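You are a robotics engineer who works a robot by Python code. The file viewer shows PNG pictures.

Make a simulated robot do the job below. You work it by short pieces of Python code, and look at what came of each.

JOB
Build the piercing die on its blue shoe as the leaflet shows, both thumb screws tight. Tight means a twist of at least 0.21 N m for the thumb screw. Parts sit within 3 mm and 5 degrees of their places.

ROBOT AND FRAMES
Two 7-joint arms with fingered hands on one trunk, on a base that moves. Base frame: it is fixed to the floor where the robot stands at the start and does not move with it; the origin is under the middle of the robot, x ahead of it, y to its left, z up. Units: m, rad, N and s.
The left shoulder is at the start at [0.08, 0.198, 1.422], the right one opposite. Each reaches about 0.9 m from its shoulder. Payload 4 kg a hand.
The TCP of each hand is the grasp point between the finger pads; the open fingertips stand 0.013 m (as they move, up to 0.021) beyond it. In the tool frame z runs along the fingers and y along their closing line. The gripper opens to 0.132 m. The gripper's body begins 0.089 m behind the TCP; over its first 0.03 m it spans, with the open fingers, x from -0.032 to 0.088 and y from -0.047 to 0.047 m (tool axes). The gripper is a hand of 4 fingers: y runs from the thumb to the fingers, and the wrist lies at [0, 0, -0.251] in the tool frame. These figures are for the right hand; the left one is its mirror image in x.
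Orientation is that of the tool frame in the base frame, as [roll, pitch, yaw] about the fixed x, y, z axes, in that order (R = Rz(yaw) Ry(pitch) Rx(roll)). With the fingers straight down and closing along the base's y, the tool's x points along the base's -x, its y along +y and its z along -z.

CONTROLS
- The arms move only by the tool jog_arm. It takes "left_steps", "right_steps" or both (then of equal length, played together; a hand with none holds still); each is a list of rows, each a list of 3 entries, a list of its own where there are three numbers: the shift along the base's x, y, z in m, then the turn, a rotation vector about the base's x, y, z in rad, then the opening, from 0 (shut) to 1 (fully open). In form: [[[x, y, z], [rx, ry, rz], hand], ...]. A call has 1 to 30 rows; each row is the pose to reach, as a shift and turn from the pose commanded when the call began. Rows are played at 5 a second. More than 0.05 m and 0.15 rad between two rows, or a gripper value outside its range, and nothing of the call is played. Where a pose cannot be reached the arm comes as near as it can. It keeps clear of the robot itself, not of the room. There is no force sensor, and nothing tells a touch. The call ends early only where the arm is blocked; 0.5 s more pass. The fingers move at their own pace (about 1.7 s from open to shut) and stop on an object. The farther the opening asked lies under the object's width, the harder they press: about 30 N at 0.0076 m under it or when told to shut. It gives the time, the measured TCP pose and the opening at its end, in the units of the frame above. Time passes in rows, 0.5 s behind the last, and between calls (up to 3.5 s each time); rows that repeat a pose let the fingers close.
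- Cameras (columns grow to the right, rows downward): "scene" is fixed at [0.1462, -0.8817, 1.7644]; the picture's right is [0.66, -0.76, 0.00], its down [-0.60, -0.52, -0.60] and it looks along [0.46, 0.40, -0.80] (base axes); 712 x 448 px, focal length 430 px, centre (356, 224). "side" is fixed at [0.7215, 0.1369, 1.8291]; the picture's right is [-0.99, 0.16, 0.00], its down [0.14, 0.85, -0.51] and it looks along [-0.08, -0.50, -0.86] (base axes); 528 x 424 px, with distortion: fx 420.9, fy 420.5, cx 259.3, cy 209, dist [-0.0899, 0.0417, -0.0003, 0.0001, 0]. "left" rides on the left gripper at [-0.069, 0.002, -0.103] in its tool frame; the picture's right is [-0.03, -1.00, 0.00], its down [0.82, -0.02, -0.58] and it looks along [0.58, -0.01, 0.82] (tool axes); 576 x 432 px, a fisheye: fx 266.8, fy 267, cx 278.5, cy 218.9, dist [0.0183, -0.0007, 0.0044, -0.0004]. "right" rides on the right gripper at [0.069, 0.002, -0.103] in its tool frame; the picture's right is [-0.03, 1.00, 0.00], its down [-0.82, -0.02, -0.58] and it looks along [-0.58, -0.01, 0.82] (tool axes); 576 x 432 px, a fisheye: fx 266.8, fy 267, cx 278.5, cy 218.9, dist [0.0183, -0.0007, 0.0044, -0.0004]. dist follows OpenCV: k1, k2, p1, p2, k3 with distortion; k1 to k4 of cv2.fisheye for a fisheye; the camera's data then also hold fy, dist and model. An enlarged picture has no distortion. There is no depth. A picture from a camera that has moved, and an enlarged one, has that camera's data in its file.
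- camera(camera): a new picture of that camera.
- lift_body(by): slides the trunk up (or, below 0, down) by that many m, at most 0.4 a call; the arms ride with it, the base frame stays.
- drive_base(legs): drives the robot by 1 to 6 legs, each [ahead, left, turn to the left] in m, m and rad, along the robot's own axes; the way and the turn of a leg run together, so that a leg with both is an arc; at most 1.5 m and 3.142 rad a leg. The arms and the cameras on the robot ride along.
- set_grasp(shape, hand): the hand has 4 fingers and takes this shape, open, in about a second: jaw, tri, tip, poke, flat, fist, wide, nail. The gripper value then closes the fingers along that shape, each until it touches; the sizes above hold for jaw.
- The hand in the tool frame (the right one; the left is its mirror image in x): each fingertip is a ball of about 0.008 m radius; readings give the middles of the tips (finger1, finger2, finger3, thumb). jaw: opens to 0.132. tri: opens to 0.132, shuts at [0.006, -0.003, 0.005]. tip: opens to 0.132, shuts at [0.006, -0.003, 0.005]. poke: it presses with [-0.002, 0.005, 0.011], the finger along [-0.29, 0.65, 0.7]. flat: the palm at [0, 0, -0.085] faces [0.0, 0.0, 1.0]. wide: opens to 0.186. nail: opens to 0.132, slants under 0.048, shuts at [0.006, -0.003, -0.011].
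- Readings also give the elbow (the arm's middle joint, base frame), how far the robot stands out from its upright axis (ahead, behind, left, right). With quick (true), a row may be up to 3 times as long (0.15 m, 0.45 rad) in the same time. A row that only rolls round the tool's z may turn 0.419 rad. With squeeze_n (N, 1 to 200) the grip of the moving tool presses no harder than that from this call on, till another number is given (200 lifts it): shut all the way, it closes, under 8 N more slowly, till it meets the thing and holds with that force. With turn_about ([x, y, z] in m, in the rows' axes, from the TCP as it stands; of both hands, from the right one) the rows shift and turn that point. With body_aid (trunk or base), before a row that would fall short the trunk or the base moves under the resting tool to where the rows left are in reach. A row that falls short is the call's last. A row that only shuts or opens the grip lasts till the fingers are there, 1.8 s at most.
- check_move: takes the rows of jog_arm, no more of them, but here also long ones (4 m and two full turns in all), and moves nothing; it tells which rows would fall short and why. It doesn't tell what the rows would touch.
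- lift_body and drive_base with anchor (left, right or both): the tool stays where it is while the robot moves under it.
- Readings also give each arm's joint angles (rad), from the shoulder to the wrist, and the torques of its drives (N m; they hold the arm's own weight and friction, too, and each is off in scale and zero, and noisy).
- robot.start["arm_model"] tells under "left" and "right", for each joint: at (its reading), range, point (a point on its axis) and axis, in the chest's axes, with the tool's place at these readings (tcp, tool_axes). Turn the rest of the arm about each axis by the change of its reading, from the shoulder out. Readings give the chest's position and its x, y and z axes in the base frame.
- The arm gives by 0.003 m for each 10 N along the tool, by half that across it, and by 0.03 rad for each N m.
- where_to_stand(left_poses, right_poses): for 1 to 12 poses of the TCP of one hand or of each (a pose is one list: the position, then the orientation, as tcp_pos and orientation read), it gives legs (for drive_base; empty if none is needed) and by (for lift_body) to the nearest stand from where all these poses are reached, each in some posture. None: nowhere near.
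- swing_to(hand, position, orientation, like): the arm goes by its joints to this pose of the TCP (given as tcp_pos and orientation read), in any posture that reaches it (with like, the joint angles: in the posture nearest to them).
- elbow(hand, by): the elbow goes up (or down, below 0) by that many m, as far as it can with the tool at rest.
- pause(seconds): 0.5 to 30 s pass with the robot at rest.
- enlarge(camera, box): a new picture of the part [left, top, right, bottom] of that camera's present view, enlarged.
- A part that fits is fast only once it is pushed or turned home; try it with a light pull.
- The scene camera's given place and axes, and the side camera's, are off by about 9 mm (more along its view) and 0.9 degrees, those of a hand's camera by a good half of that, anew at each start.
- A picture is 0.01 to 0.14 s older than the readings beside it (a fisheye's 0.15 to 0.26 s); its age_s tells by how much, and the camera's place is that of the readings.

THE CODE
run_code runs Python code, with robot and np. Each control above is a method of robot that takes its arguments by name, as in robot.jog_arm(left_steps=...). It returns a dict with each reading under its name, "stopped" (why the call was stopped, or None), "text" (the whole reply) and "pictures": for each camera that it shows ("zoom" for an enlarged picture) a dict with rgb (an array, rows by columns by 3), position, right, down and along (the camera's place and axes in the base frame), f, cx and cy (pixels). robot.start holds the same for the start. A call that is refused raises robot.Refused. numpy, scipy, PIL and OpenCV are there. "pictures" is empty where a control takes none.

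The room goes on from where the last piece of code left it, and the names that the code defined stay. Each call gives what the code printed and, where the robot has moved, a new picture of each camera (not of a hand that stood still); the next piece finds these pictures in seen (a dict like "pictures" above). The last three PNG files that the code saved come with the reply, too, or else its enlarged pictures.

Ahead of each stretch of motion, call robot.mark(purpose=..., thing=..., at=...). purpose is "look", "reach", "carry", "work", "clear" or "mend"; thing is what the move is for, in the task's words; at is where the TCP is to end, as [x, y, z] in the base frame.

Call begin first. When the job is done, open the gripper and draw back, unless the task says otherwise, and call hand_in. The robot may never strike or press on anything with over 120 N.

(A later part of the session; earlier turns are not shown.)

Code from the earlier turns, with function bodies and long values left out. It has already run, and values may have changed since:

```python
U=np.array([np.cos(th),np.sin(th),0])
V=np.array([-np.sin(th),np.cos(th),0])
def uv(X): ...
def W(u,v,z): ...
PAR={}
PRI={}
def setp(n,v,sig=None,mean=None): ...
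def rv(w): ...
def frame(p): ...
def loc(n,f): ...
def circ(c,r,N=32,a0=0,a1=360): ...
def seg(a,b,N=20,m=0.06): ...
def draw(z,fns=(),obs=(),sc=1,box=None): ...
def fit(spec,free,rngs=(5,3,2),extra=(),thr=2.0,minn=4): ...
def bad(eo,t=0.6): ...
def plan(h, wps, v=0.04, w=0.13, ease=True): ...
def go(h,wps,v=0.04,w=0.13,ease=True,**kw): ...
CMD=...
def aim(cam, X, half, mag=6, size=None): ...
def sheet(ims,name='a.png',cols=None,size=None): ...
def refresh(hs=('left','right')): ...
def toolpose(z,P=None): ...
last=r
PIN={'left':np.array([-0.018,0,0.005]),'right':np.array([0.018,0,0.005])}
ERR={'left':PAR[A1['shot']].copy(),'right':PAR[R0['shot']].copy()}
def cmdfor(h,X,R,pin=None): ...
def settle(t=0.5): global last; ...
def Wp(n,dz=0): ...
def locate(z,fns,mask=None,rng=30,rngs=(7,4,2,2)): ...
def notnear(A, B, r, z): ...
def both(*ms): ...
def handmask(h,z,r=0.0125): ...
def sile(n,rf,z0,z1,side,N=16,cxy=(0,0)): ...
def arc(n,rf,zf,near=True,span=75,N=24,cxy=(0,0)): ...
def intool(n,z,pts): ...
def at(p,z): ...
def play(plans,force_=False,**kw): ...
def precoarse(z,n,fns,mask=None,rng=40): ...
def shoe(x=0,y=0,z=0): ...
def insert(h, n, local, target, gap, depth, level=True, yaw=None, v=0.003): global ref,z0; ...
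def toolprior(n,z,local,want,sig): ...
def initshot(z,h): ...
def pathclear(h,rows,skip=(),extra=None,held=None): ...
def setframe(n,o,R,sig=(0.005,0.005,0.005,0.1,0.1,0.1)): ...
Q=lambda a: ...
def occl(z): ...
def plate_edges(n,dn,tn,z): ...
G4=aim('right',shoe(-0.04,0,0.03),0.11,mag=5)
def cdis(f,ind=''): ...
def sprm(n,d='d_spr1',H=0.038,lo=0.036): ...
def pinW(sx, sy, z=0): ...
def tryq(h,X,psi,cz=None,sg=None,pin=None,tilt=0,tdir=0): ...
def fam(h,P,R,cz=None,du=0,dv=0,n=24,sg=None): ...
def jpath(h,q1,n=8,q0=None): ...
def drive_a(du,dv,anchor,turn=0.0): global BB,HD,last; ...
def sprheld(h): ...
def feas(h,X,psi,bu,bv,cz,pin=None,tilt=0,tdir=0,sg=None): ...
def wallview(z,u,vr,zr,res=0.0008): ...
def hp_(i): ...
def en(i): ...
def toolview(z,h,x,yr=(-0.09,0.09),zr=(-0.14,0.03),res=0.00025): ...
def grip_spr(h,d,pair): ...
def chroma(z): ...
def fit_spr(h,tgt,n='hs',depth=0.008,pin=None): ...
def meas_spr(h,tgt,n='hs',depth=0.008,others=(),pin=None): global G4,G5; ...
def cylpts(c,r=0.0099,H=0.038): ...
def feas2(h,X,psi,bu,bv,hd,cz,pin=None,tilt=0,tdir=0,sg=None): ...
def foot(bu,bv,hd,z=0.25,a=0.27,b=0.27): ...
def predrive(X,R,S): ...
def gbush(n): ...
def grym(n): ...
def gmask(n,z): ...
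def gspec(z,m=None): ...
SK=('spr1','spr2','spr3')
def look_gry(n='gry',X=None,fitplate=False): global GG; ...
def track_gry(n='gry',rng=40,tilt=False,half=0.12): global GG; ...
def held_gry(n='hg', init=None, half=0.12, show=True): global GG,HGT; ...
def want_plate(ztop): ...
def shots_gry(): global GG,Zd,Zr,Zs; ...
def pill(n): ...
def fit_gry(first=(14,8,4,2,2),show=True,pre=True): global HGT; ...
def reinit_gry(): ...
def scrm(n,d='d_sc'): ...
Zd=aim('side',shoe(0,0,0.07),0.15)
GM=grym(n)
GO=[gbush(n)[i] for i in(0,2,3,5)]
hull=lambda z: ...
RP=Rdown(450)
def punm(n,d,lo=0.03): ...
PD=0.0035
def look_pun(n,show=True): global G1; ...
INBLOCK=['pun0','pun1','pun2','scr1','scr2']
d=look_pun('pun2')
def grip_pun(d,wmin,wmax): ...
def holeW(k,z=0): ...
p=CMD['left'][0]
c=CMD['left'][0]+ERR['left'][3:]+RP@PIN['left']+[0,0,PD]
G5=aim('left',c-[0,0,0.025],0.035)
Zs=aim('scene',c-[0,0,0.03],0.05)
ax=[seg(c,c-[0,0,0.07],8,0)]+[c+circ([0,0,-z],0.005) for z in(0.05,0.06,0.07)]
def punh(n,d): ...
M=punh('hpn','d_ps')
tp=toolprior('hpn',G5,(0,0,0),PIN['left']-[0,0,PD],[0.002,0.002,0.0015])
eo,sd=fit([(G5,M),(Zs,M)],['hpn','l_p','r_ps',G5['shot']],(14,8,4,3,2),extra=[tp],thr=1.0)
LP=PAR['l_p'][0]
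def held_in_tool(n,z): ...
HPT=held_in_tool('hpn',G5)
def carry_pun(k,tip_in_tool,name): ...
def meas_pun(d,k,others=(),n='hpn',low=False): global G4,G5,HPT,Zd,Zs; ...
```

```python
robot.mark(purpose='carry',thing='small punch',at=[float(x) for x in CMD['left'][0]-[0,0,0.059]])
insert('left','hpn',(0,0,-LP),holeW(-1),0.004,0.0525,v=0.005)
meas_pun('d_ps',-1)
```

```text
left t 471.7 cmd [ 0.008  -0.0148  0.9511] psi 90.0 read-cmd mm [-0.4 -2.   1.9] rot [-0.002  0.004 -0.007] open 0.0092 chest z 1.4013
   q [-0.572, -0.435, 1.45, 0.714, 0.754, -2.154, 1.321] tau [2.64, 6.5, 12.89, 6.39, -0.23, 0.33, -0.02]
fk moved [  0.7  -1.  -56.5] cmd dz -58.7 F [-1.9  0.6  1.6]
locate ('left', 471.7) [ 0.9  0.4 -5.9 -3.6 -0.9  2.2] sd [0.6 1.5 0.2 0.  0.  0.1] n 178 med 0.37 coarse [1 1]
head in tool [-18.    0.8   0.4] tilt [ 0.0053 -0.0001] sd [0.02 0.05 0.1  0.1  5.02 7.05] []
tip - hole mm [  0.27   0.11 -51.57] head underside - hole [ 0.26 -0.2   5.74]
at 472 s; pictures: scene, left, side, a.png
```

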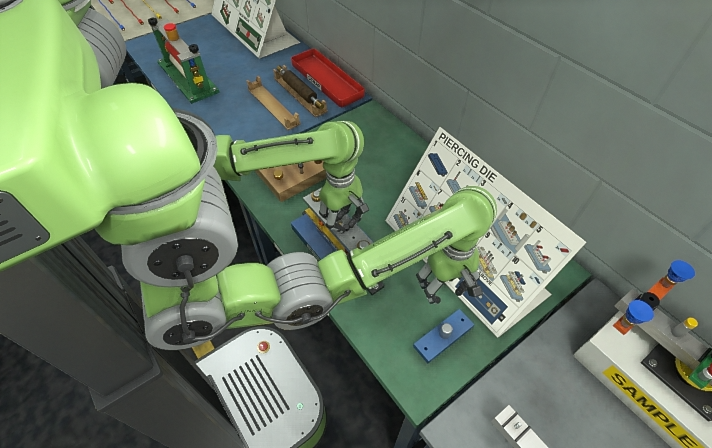

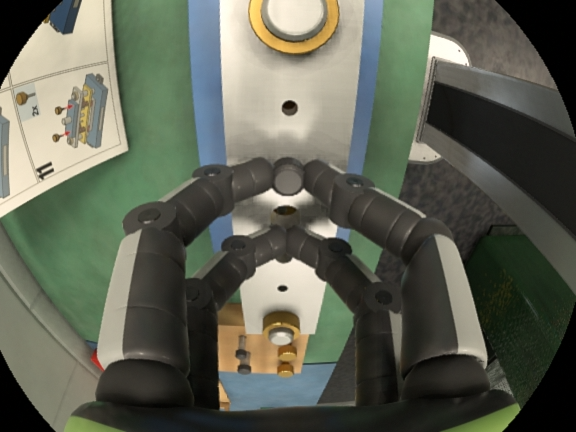

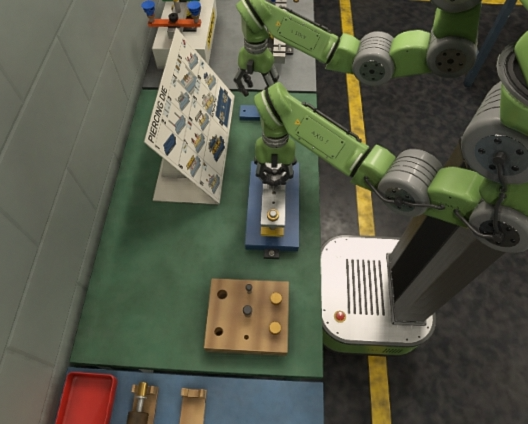

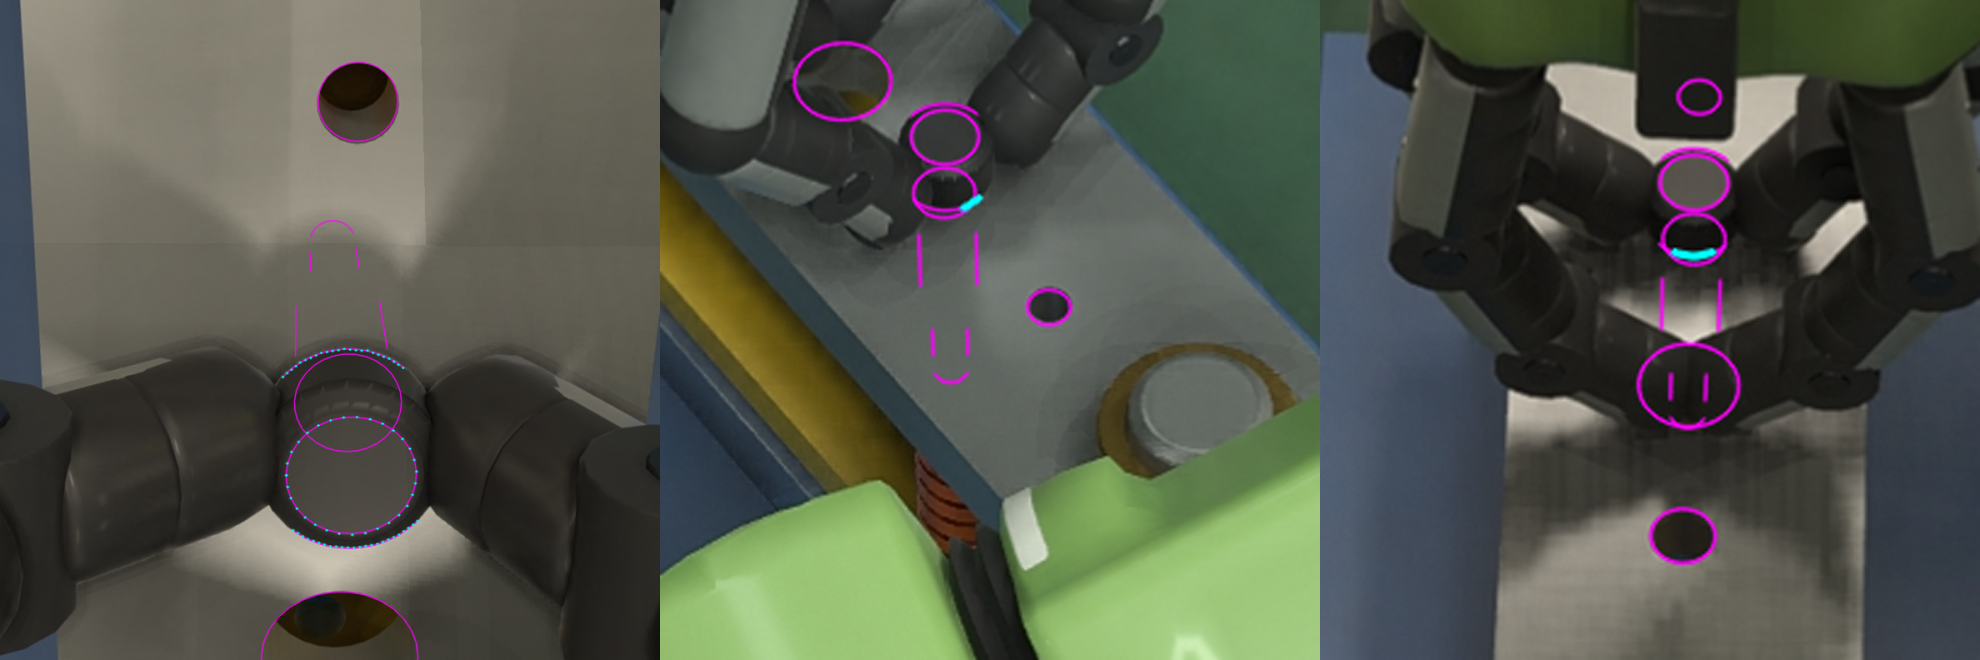

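```python
def release_pun(d,k,dz_,g,name,others=()):
    p,R,_=CMD['left']; ref=last
    play({'left':[(p-[0,0,dz_],R,0.0),(p-[0,0,dz_],R,g),(p-[0,0,dz_],R,g)]})
    print(last['left_fingertips'])
    seat_pun(d,k,others)
def seat_pun(d,k,others=()):
    global G4,G5
    settle(); refresh(['left']); n='sp%d'%k
    G4=aim('left',shoe(0,0,0.085),0.14,mag=4); initshot(G4,'left')
    m=both(handmask('left',G4),*[notnear(holeW(j),holeW(j,0.008),0.014,G4) for j in list(others)+[k]])
    locate(G4,GM+GO,m,rng=40,rngs=(8,4,2,2)); ERR['left']=PAR[G4['shot']].copy()
    setp(n,list(uv(holeW(k,0.0086)))+[0],[0.0005,0.0005,0.004,1e-4]); M=punh(n,d)[:3]
    G5=aim('left',holeW(k,0.005),0.025); Zs=aim('scene',holeW(k,0.005),0.03); Zd=aim('side',holeW(k,0.005),0.03)
    ims=[draw(z,M) for z in(G5,Zs,Zd)]
    eo,sd=fit([(G5,M),(Zs,M[2:]),(Zd,M[2:])],[n],(12,6,3,2),thr=1.0)
    print('head underside - holder top mm',np.round((PAR[n][:3]-uv(holeW(k,0.0086)))*1000,2),np.round(sd[n]*1000,2))
    sheet(ims,'a.png',3,500)
release_pun('d_ps',-1,0.002,0.03,'small punch')
```

```text
left t 474.0 cmd [ 0.008  -0.0148  0.9491] psi 90.0 read-cmd mm [-1.3 -1.5  2.1] rot [-0.002  0.002 -0.007] open 0.0355 chest z 1.4013
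   q [-0.572, -0.428, 1.424, 0.742, 0.759, -2.166, 1.328] tau [2.39, 5.24, 11.22, 4.61, -0.16, 0.07, 0.07]
[[-0.0177, 0.0316, 0.0056], [0.0171, 0.0281, 0.0051], [0.0177, -0.0249, 0.0042], [-0.0179, -0.0245, 0.0048]]
locate ('left', 474.0) [ 2.3  0.  -5.3 -3.3 -0.8  3.6] sd [0.6 1.5 0.2 0.  0.  0.1] n 233 med 0.31 coarse [ 1 -7]
head underside - holder top mm [-0.2   0.15  0.21] [0.03 0.06 0.11 0.1 ]
at 474 s; pictures: scene, left, side, a.png
```

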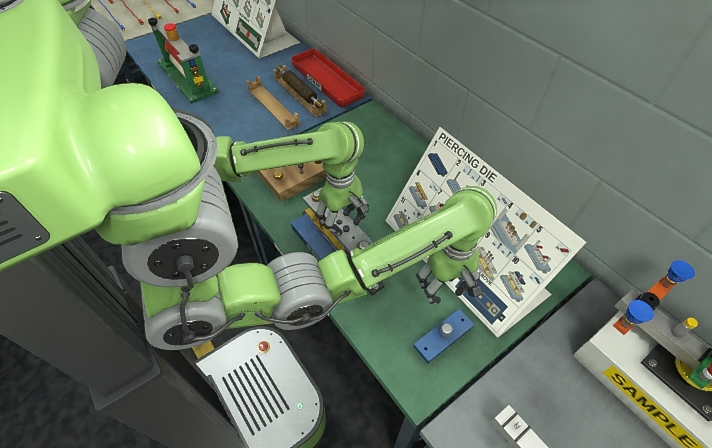

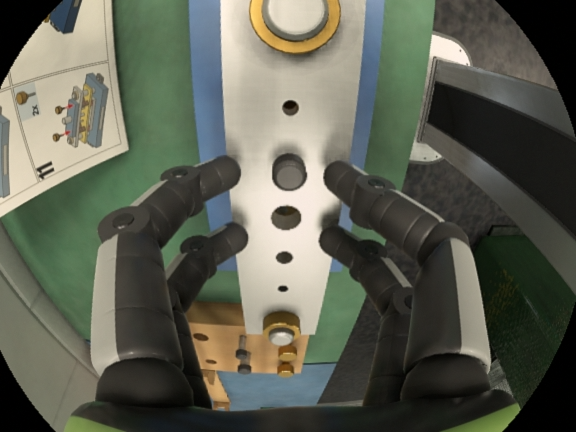

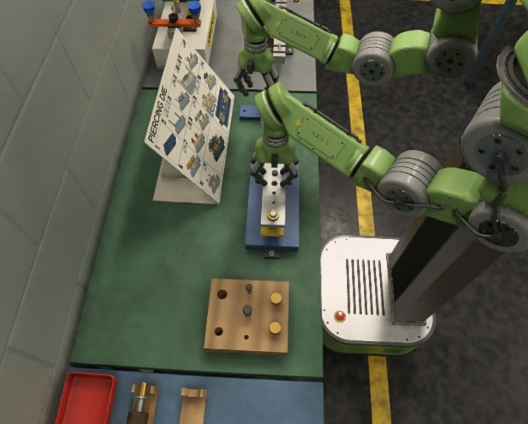

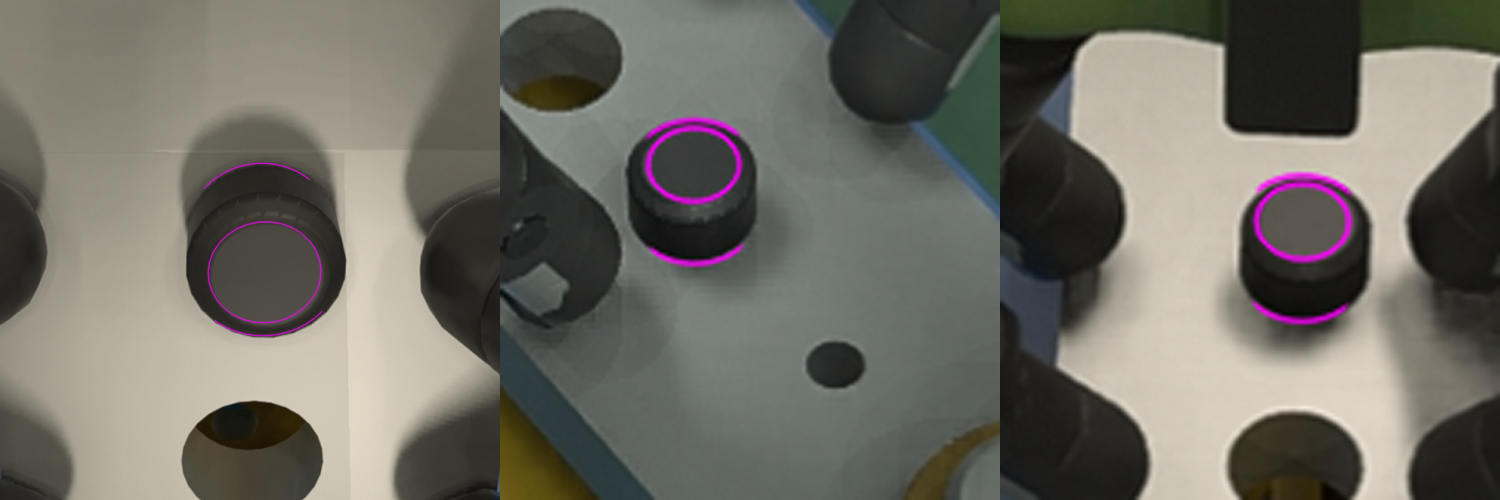

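```python
ERRW=np.array([0.008,-0.005,-0.007,-0.0041,-0.0008,0.0018])
def fetch_pun(n,g,name):
    p=CMD['left'][0]; ERR['left']=ERRW.copy(); H=cmdfor('left',Wp(n,0.014),RP)
    robot.mark(purpose='reach',thing=name,at=[float(x) for x in H])
    rl=plan('left',[(p+[0,0,0.022],RP,None,0.015),(W(0.03,max(uv(p)[1],0)+0.03,0.988),RP,g),(W(0.05,0.14,0.988),RP,g),(H+[0,0,0.035]-0.03*V,RP,g),(H,RP,g,0.018)],v=0.045)
    pathclear('left',rl,skip=SK); play({'left':rl}); look_pun(n,False)
    go('left',[(cmdfor('left',Wp(n,-PD),RP),RP,g)],v=0.008); return look_pun(n)
d=fetch_pun('pun0',0.036,'big punch')
```

```text
{'pB': (19, 4), 'wood': (39, 12), 'pun': (12, 12)} rows 13
left t 477.7 cmd [0.0572 0.335  0.9108] psi 90.0 read-cmd mm [-0.2 -2.1  2. ] rot [ 0.001 -0.001 -0.007] open 0.0354 chest z 1.4032
   q [0.337, -0.346, 1.218, 0.817, 0.709, -2.082, 0.368] tau [1.94, 6.35, 12.65, 6.28, -0.3, 0.18, 0.05]
locate ('left', 477.7) [ 8.8 -1.3 -3.3 -3.  -1.1  1.7] sd [2.  0.9 0.4 0.  0.1 0.1] n 141 med 0.85 coarse [14  3]
target - pinch (tool) mm [-0.1 -1.2 17.4]
left t 479.4 cmd [0.056  0.335  0.8934] psi 90.0 read-cmd mm [-0.9 -0.5  1.1] rot [ 0.001 -0.001 -0.007] open 0.0354 chest z 1.4032
   q [0.342, -0.335, 1.171, 0.815, 0.677, -2.025, 0.332] tau [2.75, 7.17, 12.0, 5.76, -0.27, 0.14, -0.02]
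locate ('left', 479.4) [ 4.3 -6.5 -4.5 -3.4  0.   2.6] sd [0.7 0.8 0.4 0.  0.  0. ] n 138 med 1.03 coarse [ -9 -15]
target - pinch (tool) mm [-1.   0.7  0.9]
at 480 s; pictures: scene, left, side, t.png, a.png
```

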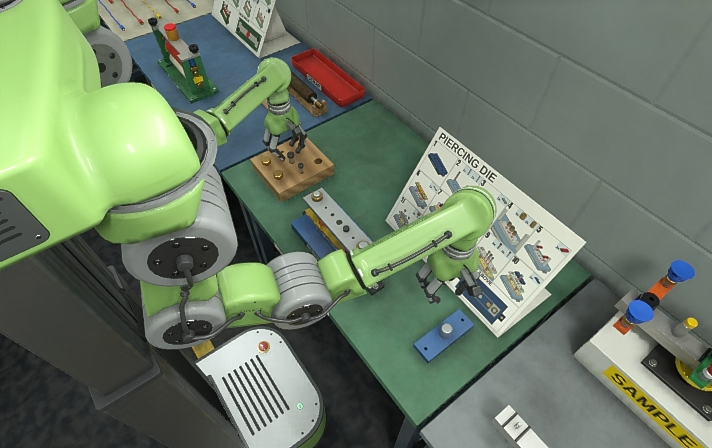

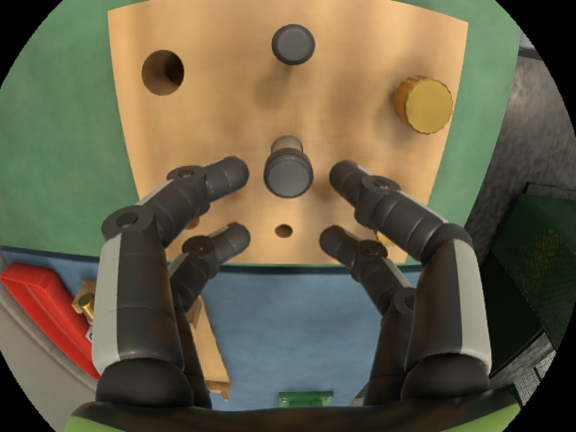

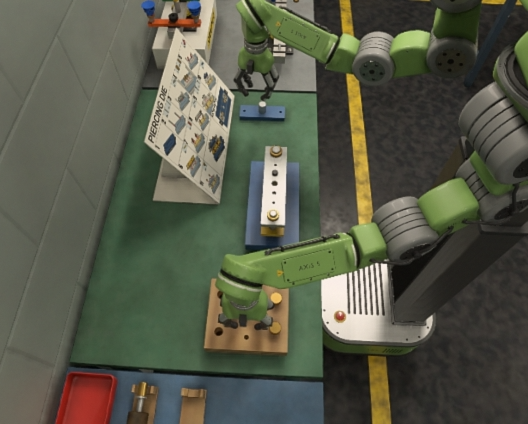

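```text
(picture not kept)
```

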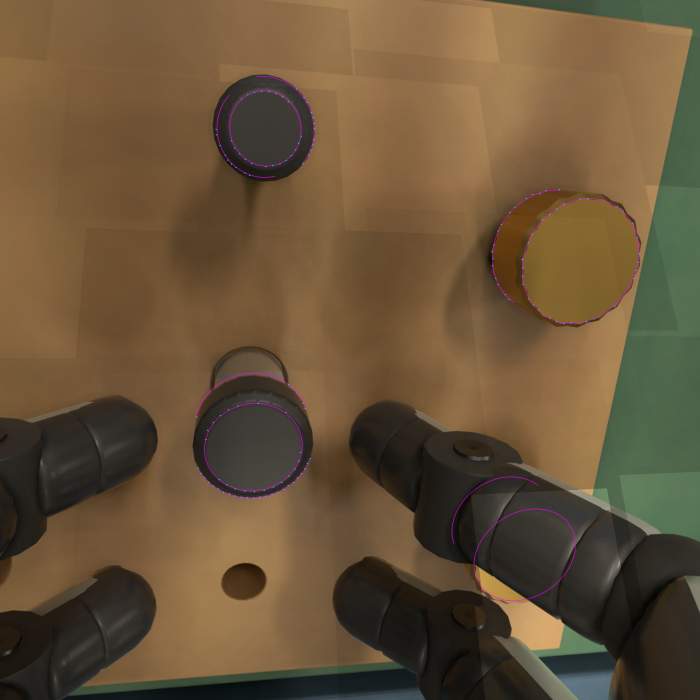

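```python
grip_pun(d,0.028,0.040)
p=CMD['left'][0]
HPT=(PIN['left']+[0,0.0005,-0.0035],np.diag([1.,-1,-1]))
def carry_pun(k,name):
    T=holeW(k,0.0065); R=rv(-np.array([0.004,-0.005,0]))@RP
    P=T-RP@(HPT[0]+[0,0,LP])-np.array([-0.0036,-0.0007,0.0015]); p=CMD['left'][0]
    rl=plan('left',[(p+[0,0,0.014],None,None,0.007),(p+[0,0,0.05],None,None,0.013),(p+[0,0,0.085]-0.008*V,None,None,0.025),(W(0.056,min(0.25,uv(p)[1]-0.06),1.012),R,None),(W(0.047,0.10,1.026),R,None),(P+[0,0,0.014]+0.01*U+0.004*V,R,None,0.025),(P,R,None,0.01)],v=0.038)
    pathclear('left',rl,skip=SK+('pun','wood'),held=np.array([[-0.018,0,z,0.008] for z in np.arange(0,0.063,0.006)]))
    robot.mark(purpose='carry',thing=name,at=[float(x) for x in P]); play({'left':rl})
    ERR['left']=np.array([0.004,-0.005,-0.005,-0.0036,-0.0007,0.0015])
carry_pun(0,'big punch'); INBLOCK.remove('pun0')
meas_pun('d_pb',0,others=[-1])
```

```text
left t 481.5 cmd [0.0566 0.3341 0.8934] psi 90.0 read-cmd mm [-2.6 -0.9  1.4] rot [ 0.001 -0.001 -0.007] open 0.0163 chest z 1.4032
   q [0.337, -0.333, 1.171, 0.813, 0.675, -2.023, 0.335] tau [2.26, 6.53, 12.7, 6.12, -0.2, 0.12, -0.01]
pair width 0.038 [[-0.018, 0.0207, 0.0055], [0.018, 0.0105, 0.0052], [0.0184, -0.0102, 0.0055], [-0.018, -0.0173, 0.0062]]
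{'pB': (24, 12)} rows 19
left t 485.6 cmd [0.0078 0.0143 1.011 ] psi 90.0 read-cmd mm [-1.8 -1.9  1.2] rot [ 0.001 -0.005 -0.007] open 0.0001 chest z 1.4022
   q [-0.511, -0.56, 1.663, 0.742, 0.866, -2.332, 1.374] tau [2.91, 5.55, 12.9, 6.11, -0.17, 0.2, -0.05]
locate ('left', 485.6) [ 2.3 -3.9 -0.4 -3.3 -1.5  2.1] sd [1.3 2.5 0.6 0.2 0.1 0.1] n 96 med 0.22 coarse [5 9]
head in tool [-14.8  -1.3   3.1] tilt [-0.0364  0.013 ] sd [0.03 0.06 0.11 0.1  1.15 0.81] [('left2', 1.2), ('left7', 1.1), ('scene5', 1.1)]
tip - hole mm [-2.13  0.03  5.56] head underside - hole [-1.38  2.12 62.83]
at 486 s; pictures: scene, left, side, a.png
```

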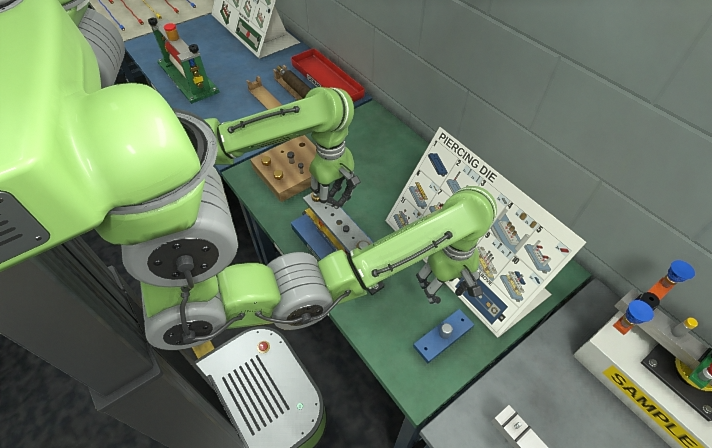

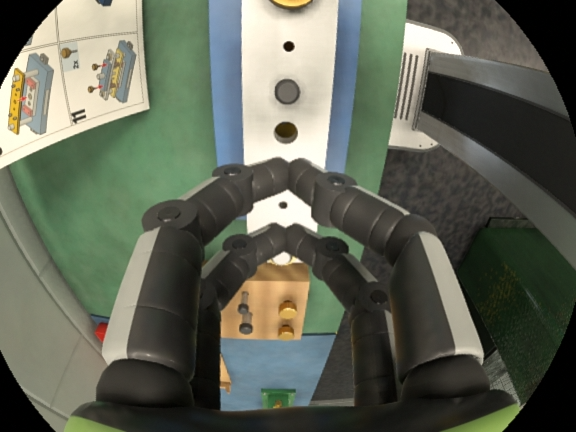

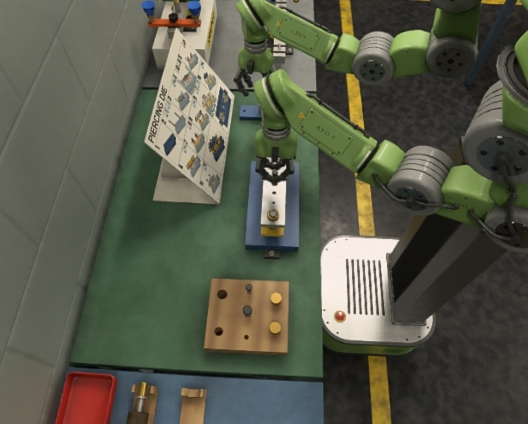

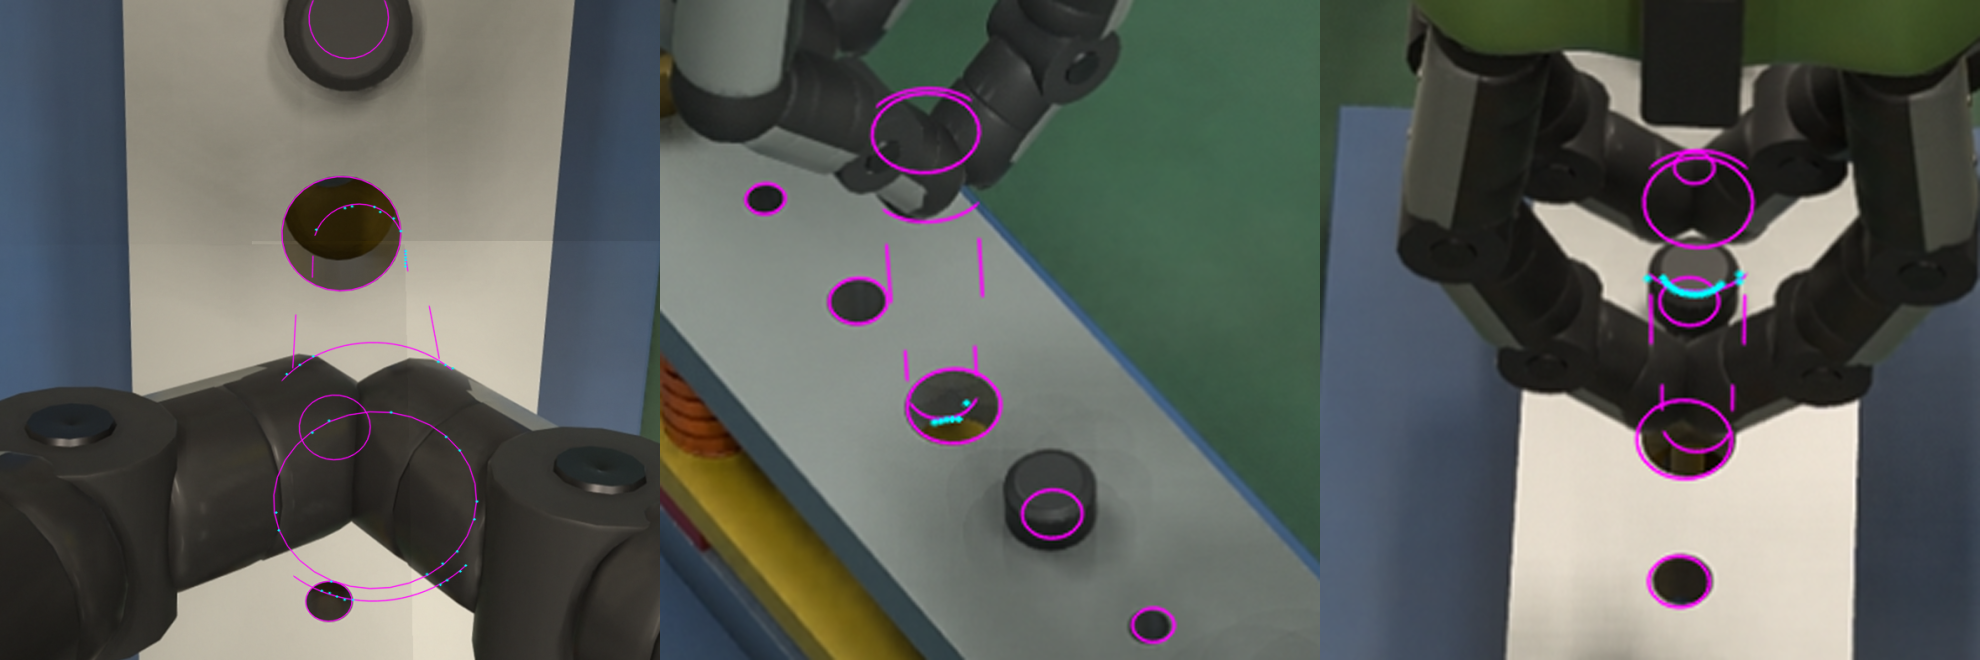

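```python
INBLOCK.append('pun0')
ERR['left']=ERRW.copy(); ERR['left'][3:]=[-0.0033,-0.0004,0.0022]; H=cmdfor('left',Wp('pun0',0.014),RP); g=0.036
robot.mark(purpose='mend',thing='big punch',at=[float(x) for x in H])
rl=plan('left',[(W(0.04,0.12,1.0),RP,g),(H+[0,0,0.035]-0.03*V,RP,g),(H,RP,g,0.018)],v=0.045)
pathclear('left',rl,skip=SK); play({'left':rl}); look_pun('pun0',False)
go('left',[(cmdfor('left',Wp('pun0',-0.0045),RP),RP,g)],v=0.008); d=look_pun('pun0')
```

```text
{'pB': (29, 3), 'wood': (39, 10), 'pun': (12, 10)} rows 11
left t 489.3 cmd [0.0565 0.3344 0.9104] psi 90.0 read-cmd mm [-2.3 -1.6  1.4] rot [-0.001 -0.    -0.009] open 0.0357 chest z 1.4031
   q [0.339, -0.358, 1.236, 0.803, 0.702, -2.072, 0.36] tau [2.21, 6.86, 12.25, 5.75, -0.14, 0.0, 0.03]
locate ('left', 489.3) [ 4.6 -6.2 -6.3 -4.2 -1.1  2.1] sd [0.5 0.9 0.4 0.  0.  0.1] n 147 med 0.91 coarse [-8 13]
target - pinch (tool) mm [ 0.8  0.6 17.5]
left t 491.0 cmd [0.0572 0.3353 0.892 ] psi 90.0 read-cmd mm [-1.7 -0.5  1.5] rot [-0.001  0.002 -0.007] open 0.0357 chest z 1.4031
   q [0.34, -0.332, 1.182, 0.792, 0.67, -2.014, 0.326] tau [2.69, 7.09, 12.12, 6.1, -0.27, 0.17, -0.04]
locate ('left', 491.0) [-0.3 -6.7 -3.5 -3.8 -0.7  2.7] sd [0.9 0.8 0.4 0.  0.  0. ] n 141 med 1.03 coarse [ 5 -9]
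target - pinch (tool) mm [-0.5 -0.3 -0.3]
at 491 s; pictures: scene, left, side, t.png, a.png
```

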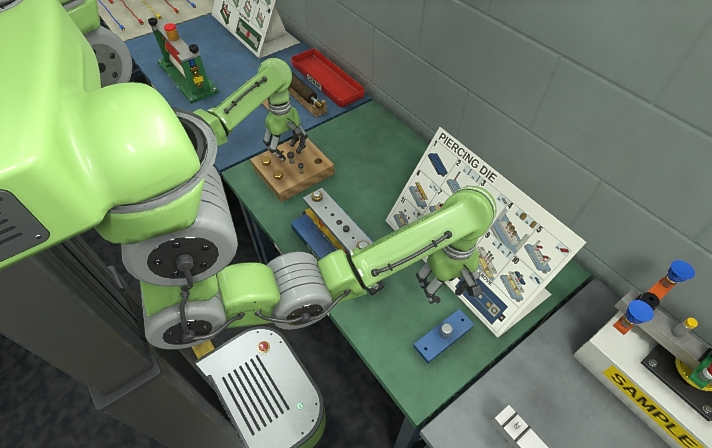

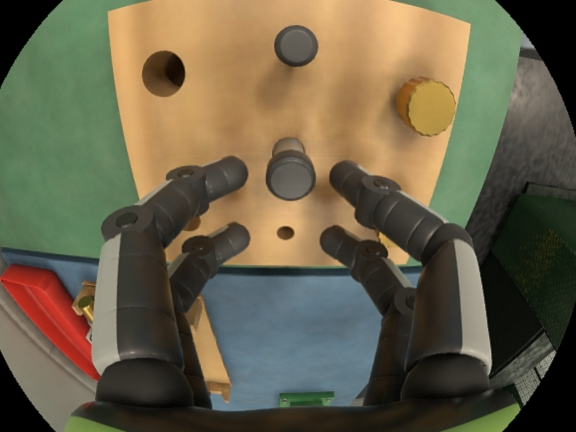

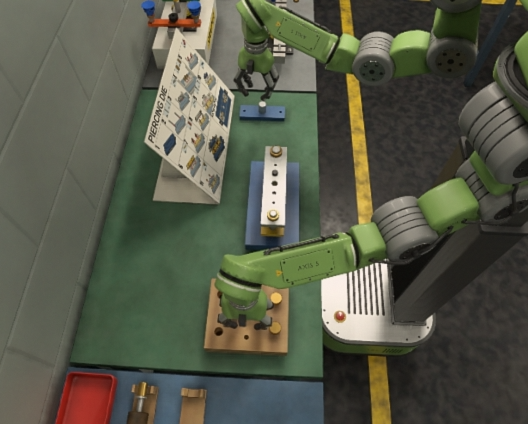

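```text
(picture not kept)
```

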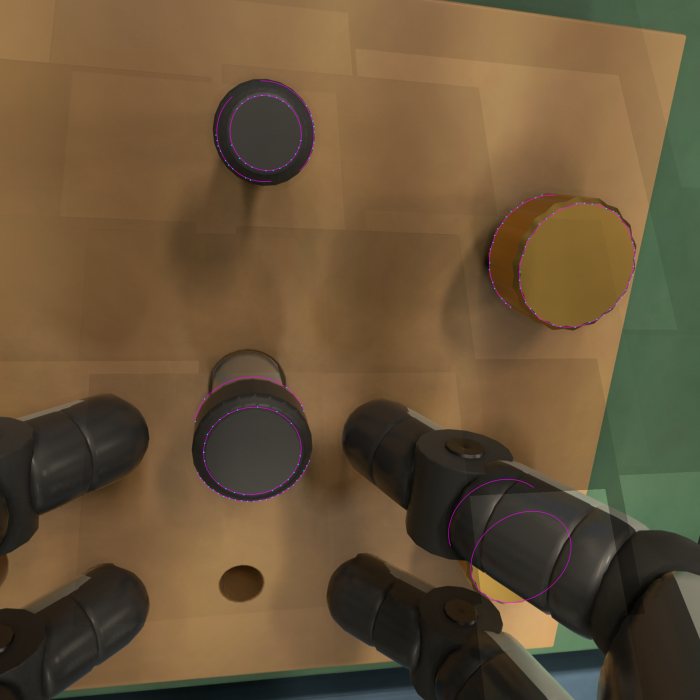

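```python
def grip_pun(d,wnom,sq=18):
    P=CMD['left'][0]+d*[1,1,0]; R=CMD['left'][1]; g=CMD['left'][2]
    play({'left':[(P,R,g-0.004),(P,R,0.0),(P,R,0.0)]},squeeze_n=sq)
    for i in range(4):
        f=np.array(last['left_fingertips']); w=np.ptp(f[f[:,0]<0,1]); ws=np.ptp(f[f[:,0]>0,1]); print('pair',round(w,4),'spare',round(ws,4),f.tolist())
        if w<wnom-0.0005 and ws<0.0155: break
        settle(0.7)
    else: raise RuntimeError('no squeeze')
    if w<wnom-0.009: raise RuntimeError('missed')
def draw_out():
    p=CMD['left'][0]
    go('left',[(p+[0,0,0.014],None,None,0.007),(p+[0,0,0.05],None,None,0.013),(p+[0,0,0.075]-0.004*V,None,None,0.025)])
    f=np.array(last['left_fingertips']); print('pair',round(np.ptp(f[f[:,0]<0,1]),4),f.tolist())
robot.mark(purpose='reach',thing='big punch',at=[float(x) for x in CMD['left'][0]])
grip_pun(d,0.0377)
robot.mark(purpose='carry',thing='big punch',at=[float(x) for x in holeW(0,0.075)])
draw_out()
```

```text
left t 493.2 cmd [0.0568 0.3348 0.892 ] psi 90.0 read-cmd mm [-1.9 -2.3  2.7] rot [-0.001 -0.    -0.009] open 0.0128 chest z 1.4031
   q [0.339, -0.339, 1.187, 0.796, 0.672, -2.014, 0.328] tau [2.04, 6.5, 12.51, 6.18, -0.19, 0.09, 0.02]
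pair 0.0376 spare 0.0183 [[-0.0181, 0.0192, 0.0043], [0.017, 0.0095, 0.006], [0.0183, -0.0088, 0.0061], [-0.0184, -0.0184, 0.0061]]
pair 0.0325 spare 0.0102 [[-0.0185, 0.0175, 0.0052], [0.018, 0.0052, 0.0046], [0.0174, -0.005, 0.0047], [-0.0188, -0.015, 0.0046]]
left t 495.7 cmd [0.0568 0.3308 0.967 ] psi 90.0 read-cmd mm [-0.6 -1.5  5.5] rot [-0.    -0.002 -0.008] open 0.0088 chest z 1.4031
   q [0.328, -0.412, 1.424, 0.784, 0.808, -2.246, 0.476] tau [2.03, 7.41, 13.01, 5.87, -0.09, 0.03, 0.02]
pair 0.0307 [[-0.0177, 0.0157, 0.0045], [0.018, 0.0052, 0.0046], [0.0174, -0.005, 0.0047], [-0.0191, -0.015, 0.0056]]
at 496 s; pictures: scene, left, side
```

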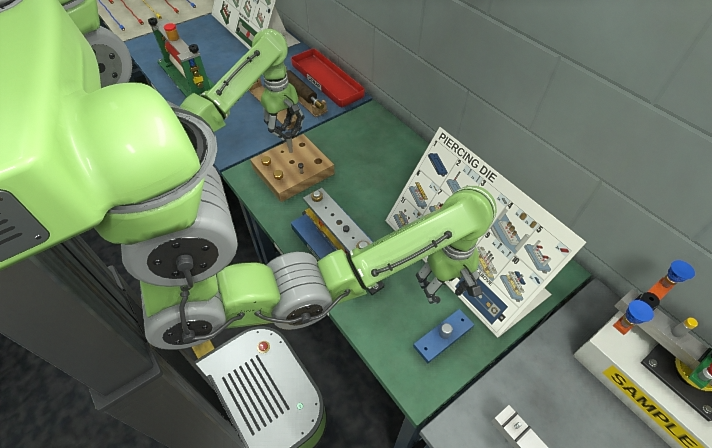

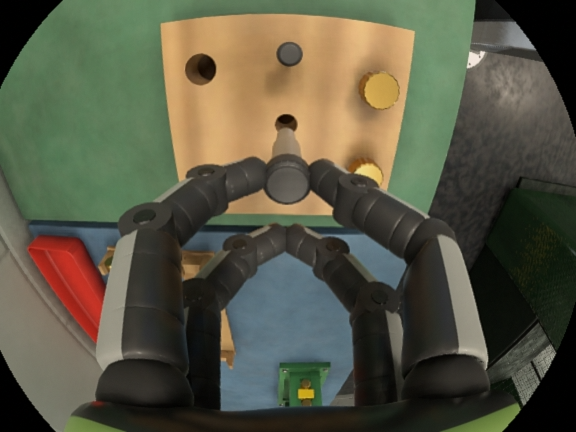

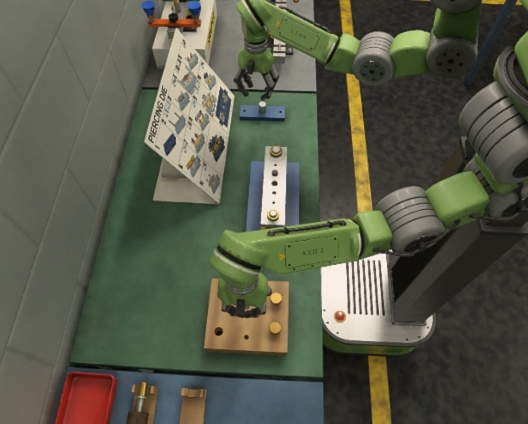

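```python
def inhand_pun(d,n='hpn'):
    global G5,HPT
    refresh(['left'])
    c=CMD['left'][0]+ERR['left'][3:]+CMD['left'][1]@(PIN['left']-[0,0,0.004])
    setp(n,list(uv(c))+[0,0,0],[0.004]*3+[1e-4,0.1,0.1])
    G5=aim('left',c-[0,0,0.025],0.035); initshot(G5,'left'); Zs=aim('scene',c-[0,0,0.03],0.05)
    M=punh(n,d); precoarse(G5,n,M[:3],rng=30); tp=toolprior(n,G5,(0,0,0),PIN['left']-[0,0,0.004],[0.003,0.003,0.003])
    eo,sd=fit([(G5,M)],[n],(14,8,4,3,2),extra=[tp],thr=1.0)
    print(PAR[n],np.round(intool(n,G5,[(0,0,0),(0,0,-LP)])*1000,1).tolist(),bad(eo,1.0)); HPT=held_in_tool(n,G5)
    sheet([draw(G5,M,eo),draw(Zs,M)],'a.png',2,660)
inhand_pun('d_pb')
```

```text
[ 0.054   0.314   0.967   0.     -0.0172  0.0035] [[-15.4, 0.8, 2.6], [-16.6, 0.2, 68.5]] []
at 496 s; pictures: a.png
```

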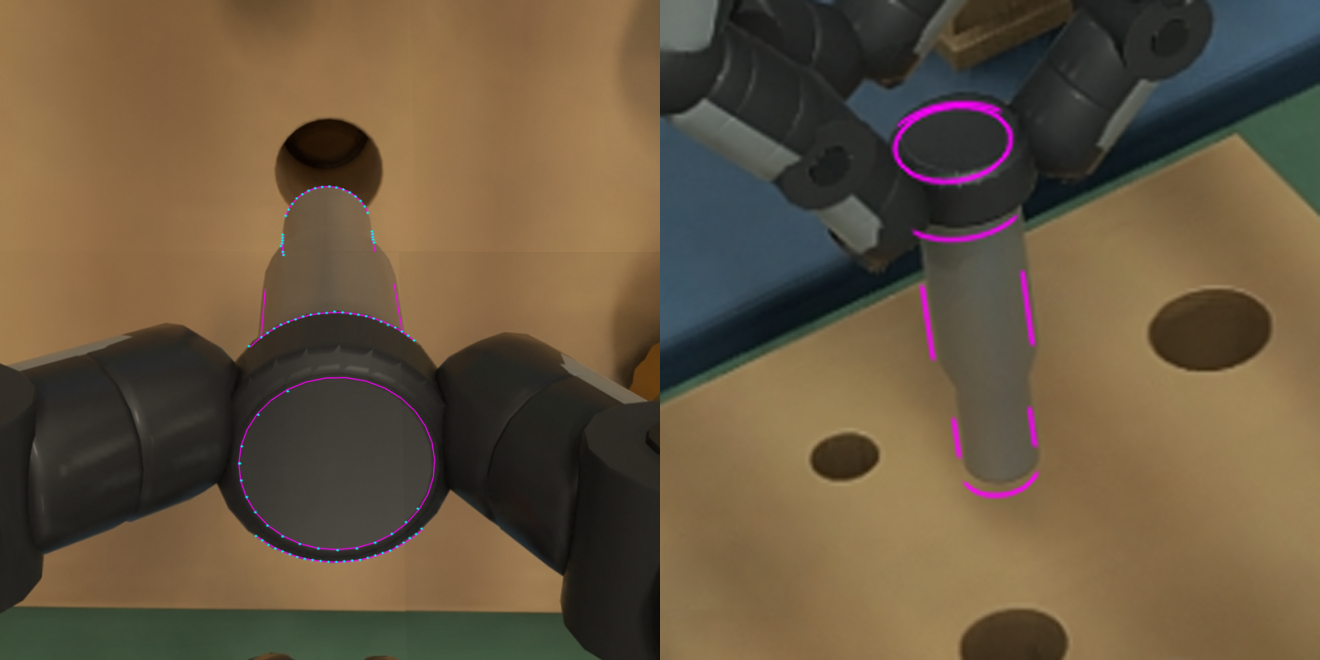

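```python
PAR['d_pb'][0]=0.0108; HPT=(np.array([-0.0163,0.0008,0.0008]),HPT[1])
def carry_pun(k,name):
    T=holeW(k,0.0065); R=rv(-np.array([0.004,-0.005,0]))@RP
    P=T-RP@(HPT[0]+HPT[1]@[0,0,-LP])-np.array([-0.0036,-0.0007,0.0015]); p=CMD['left'][0]
    rl=plan('left',[(p+[0,0,0.02]-0.015*V,None,None,0.025),(W(0.056,min(0.25,uv(p)[1]-0.07),1.012),R,None),(W(0.047,0.10,1.024),R,None),(P+[0,0,0.013]+0.01*U+0.004*V,R,None,0.025),(P,R,None,0.01)],v=0.036)
    pathclear('left',rl,skip=SK+('pun','wood'),held=np.array([[-0.018,0,z,0.008] for z in np.arange(0,0.063,0.006)]))
    robot.mark(purpose='carry',thing=name,at=[float(x) for x in P]); play({'left':rl})
    ERR['left']=np.array([0.004,-0.005,-0.005,-0.0036,-0.0007,0.0015])
carry_pun(0,'big punch'); INBLOCK.remove('pun0')
meas_pun('d_pb',0,others=[-1])
```

```text
{'pB': (23, 7)} rows 14
left t 499.3 cmd [0.0082 0.0138 1.0103] psi 90.0 read-cmd mm [-1.3 -2.1  0.7] rot [ 0.002 -0.002 -0.006] open 0.0088 chest z 1.4033
   q [-0.51, -0.555, 1.663, 0.735, 0.867, -2.332, 1.372] tau [2.63, 5.7, 13.69, 6.46, -0.2, 0.14, -0.02]
locate ('left', 499.3) [ 1.9 -4.3 -1.  -3.3 -1.4  2.4] sd [1.3 2.6 0.5 0.2 0.1 0.1] n 99 med 0.22 coarse [4 8]
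head in tool [-16.3   0.9   0.8] tilt [-0.0133  0.0089] sd [0.03 0.05 0.09 0.1  0.74 0.59] [('left4', 1.0), ('scene3', 1.1)]
tip - hole mm [ 0.64 -0.23  7.46] head underside - hole [ 1.15  0.53 64.76]
at 500 s; pictures: scene, left, side, a.png
```

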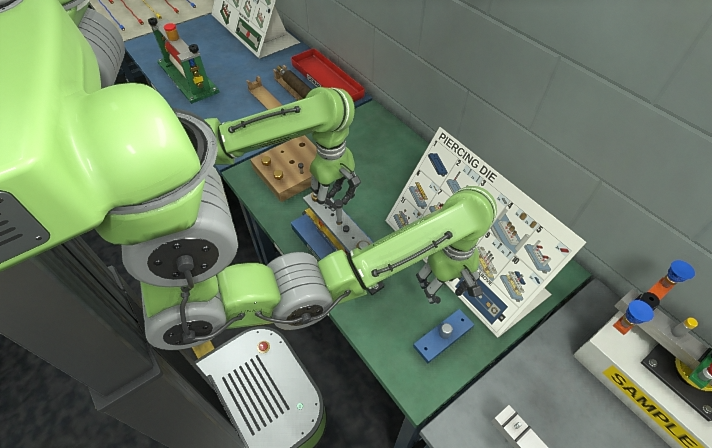

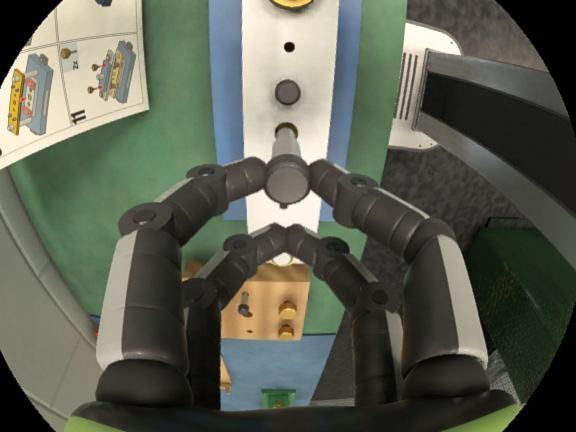

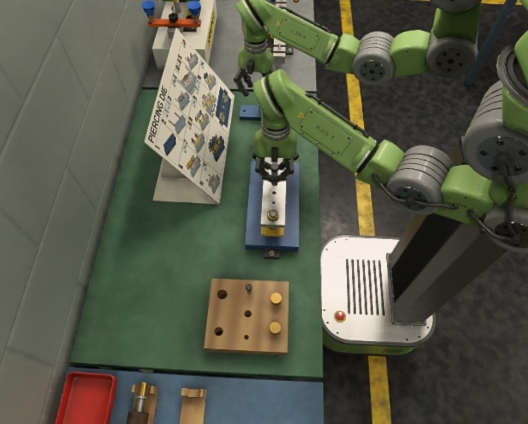

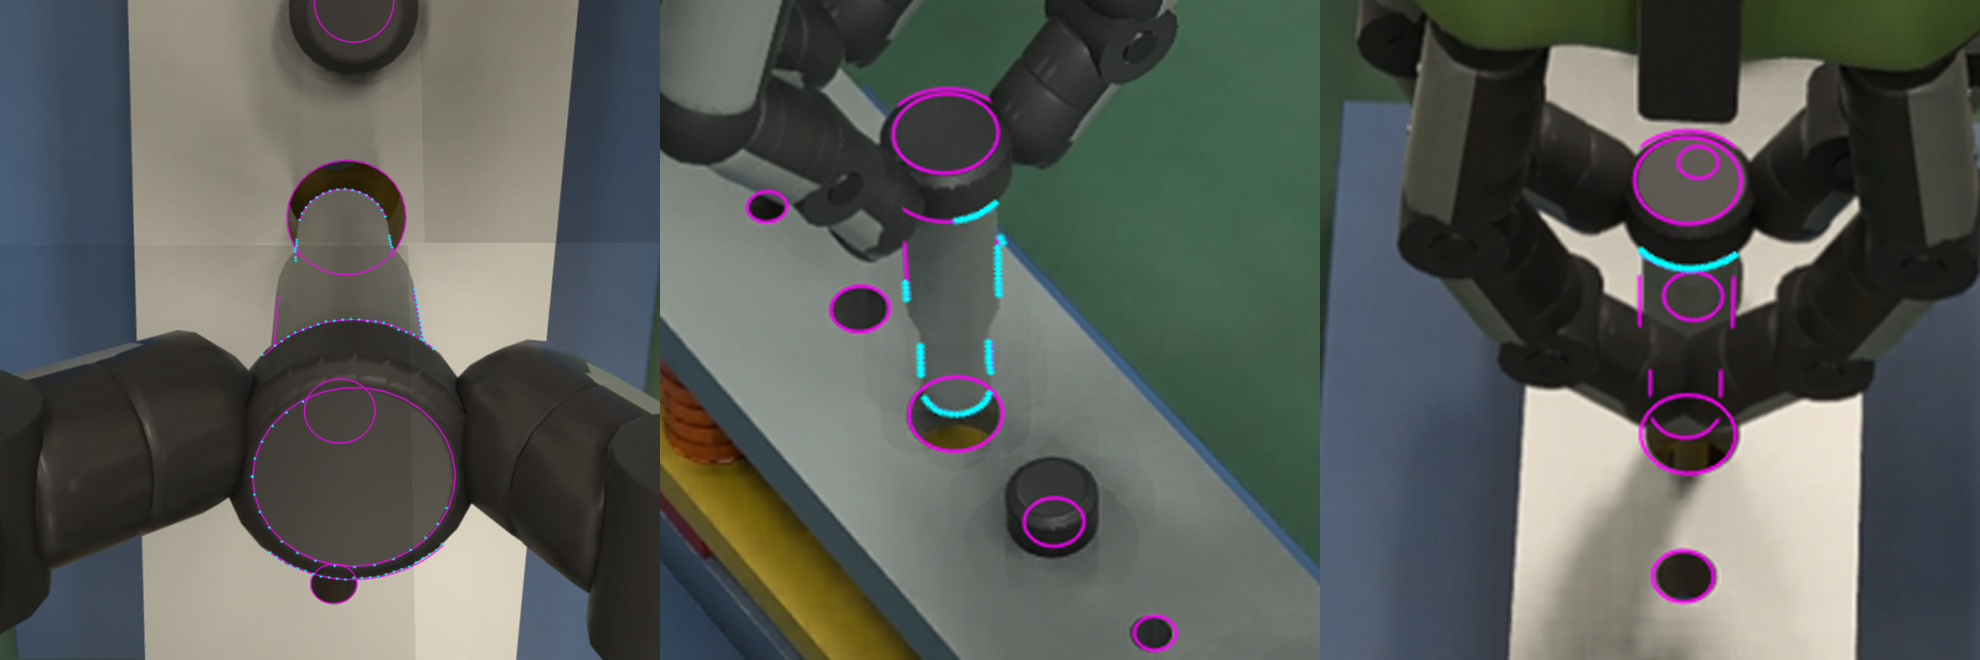

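```python
robot.mark(purpose='carry',thing='big punch',at=[float(x) for x in CMD['left'][0]-[0,0,0.062]])
insert('left','hpn',(0,0,-LP),holeW(0),0.004,0.0545,v=0.005)
meas_pun('d_pb',0,others=[-1])
```

```text
left t 503.1 cmd [0.0069 0.0131 0.9485] psi 90.0 read-cmd mm [-0.4 -2.4  4. ] rot [ 0.001 -0.001 -0.007] open 0.0084 chest z 1.4029
   q [-0.524, -0.525, 1.487, 0.768, 0.733, -2.145, 1.264] tau [2.53, 4.53, 10.56, 4.71, -0.26, 0.0, -0.05]
fk moved [ -1.1  -1.3 -60.9] cmd dz -61.7 F [-2.3  0.2  7.1]
locate ('left', 503.1) [ 2.9 -3.5 -4.1 -3.5 -1.6  3.9] sd [0.5 1.2 0.2 0.  0.  0. ] n 156 med 0.36 coarse [-1 -8]
head in tool [-15.8   1.    1.1] tilt [-0.0235 -0.0006] sd [0.03 0.06 0.12 0.1  4.96 7.08] [('side0', 1.5)]
tip - hole mm [ -0.06  -1.33 -53.28] head underside - hole [-0.09  0.01  4.01]
at 504 s; pictures: scene, left, side, a.png
```

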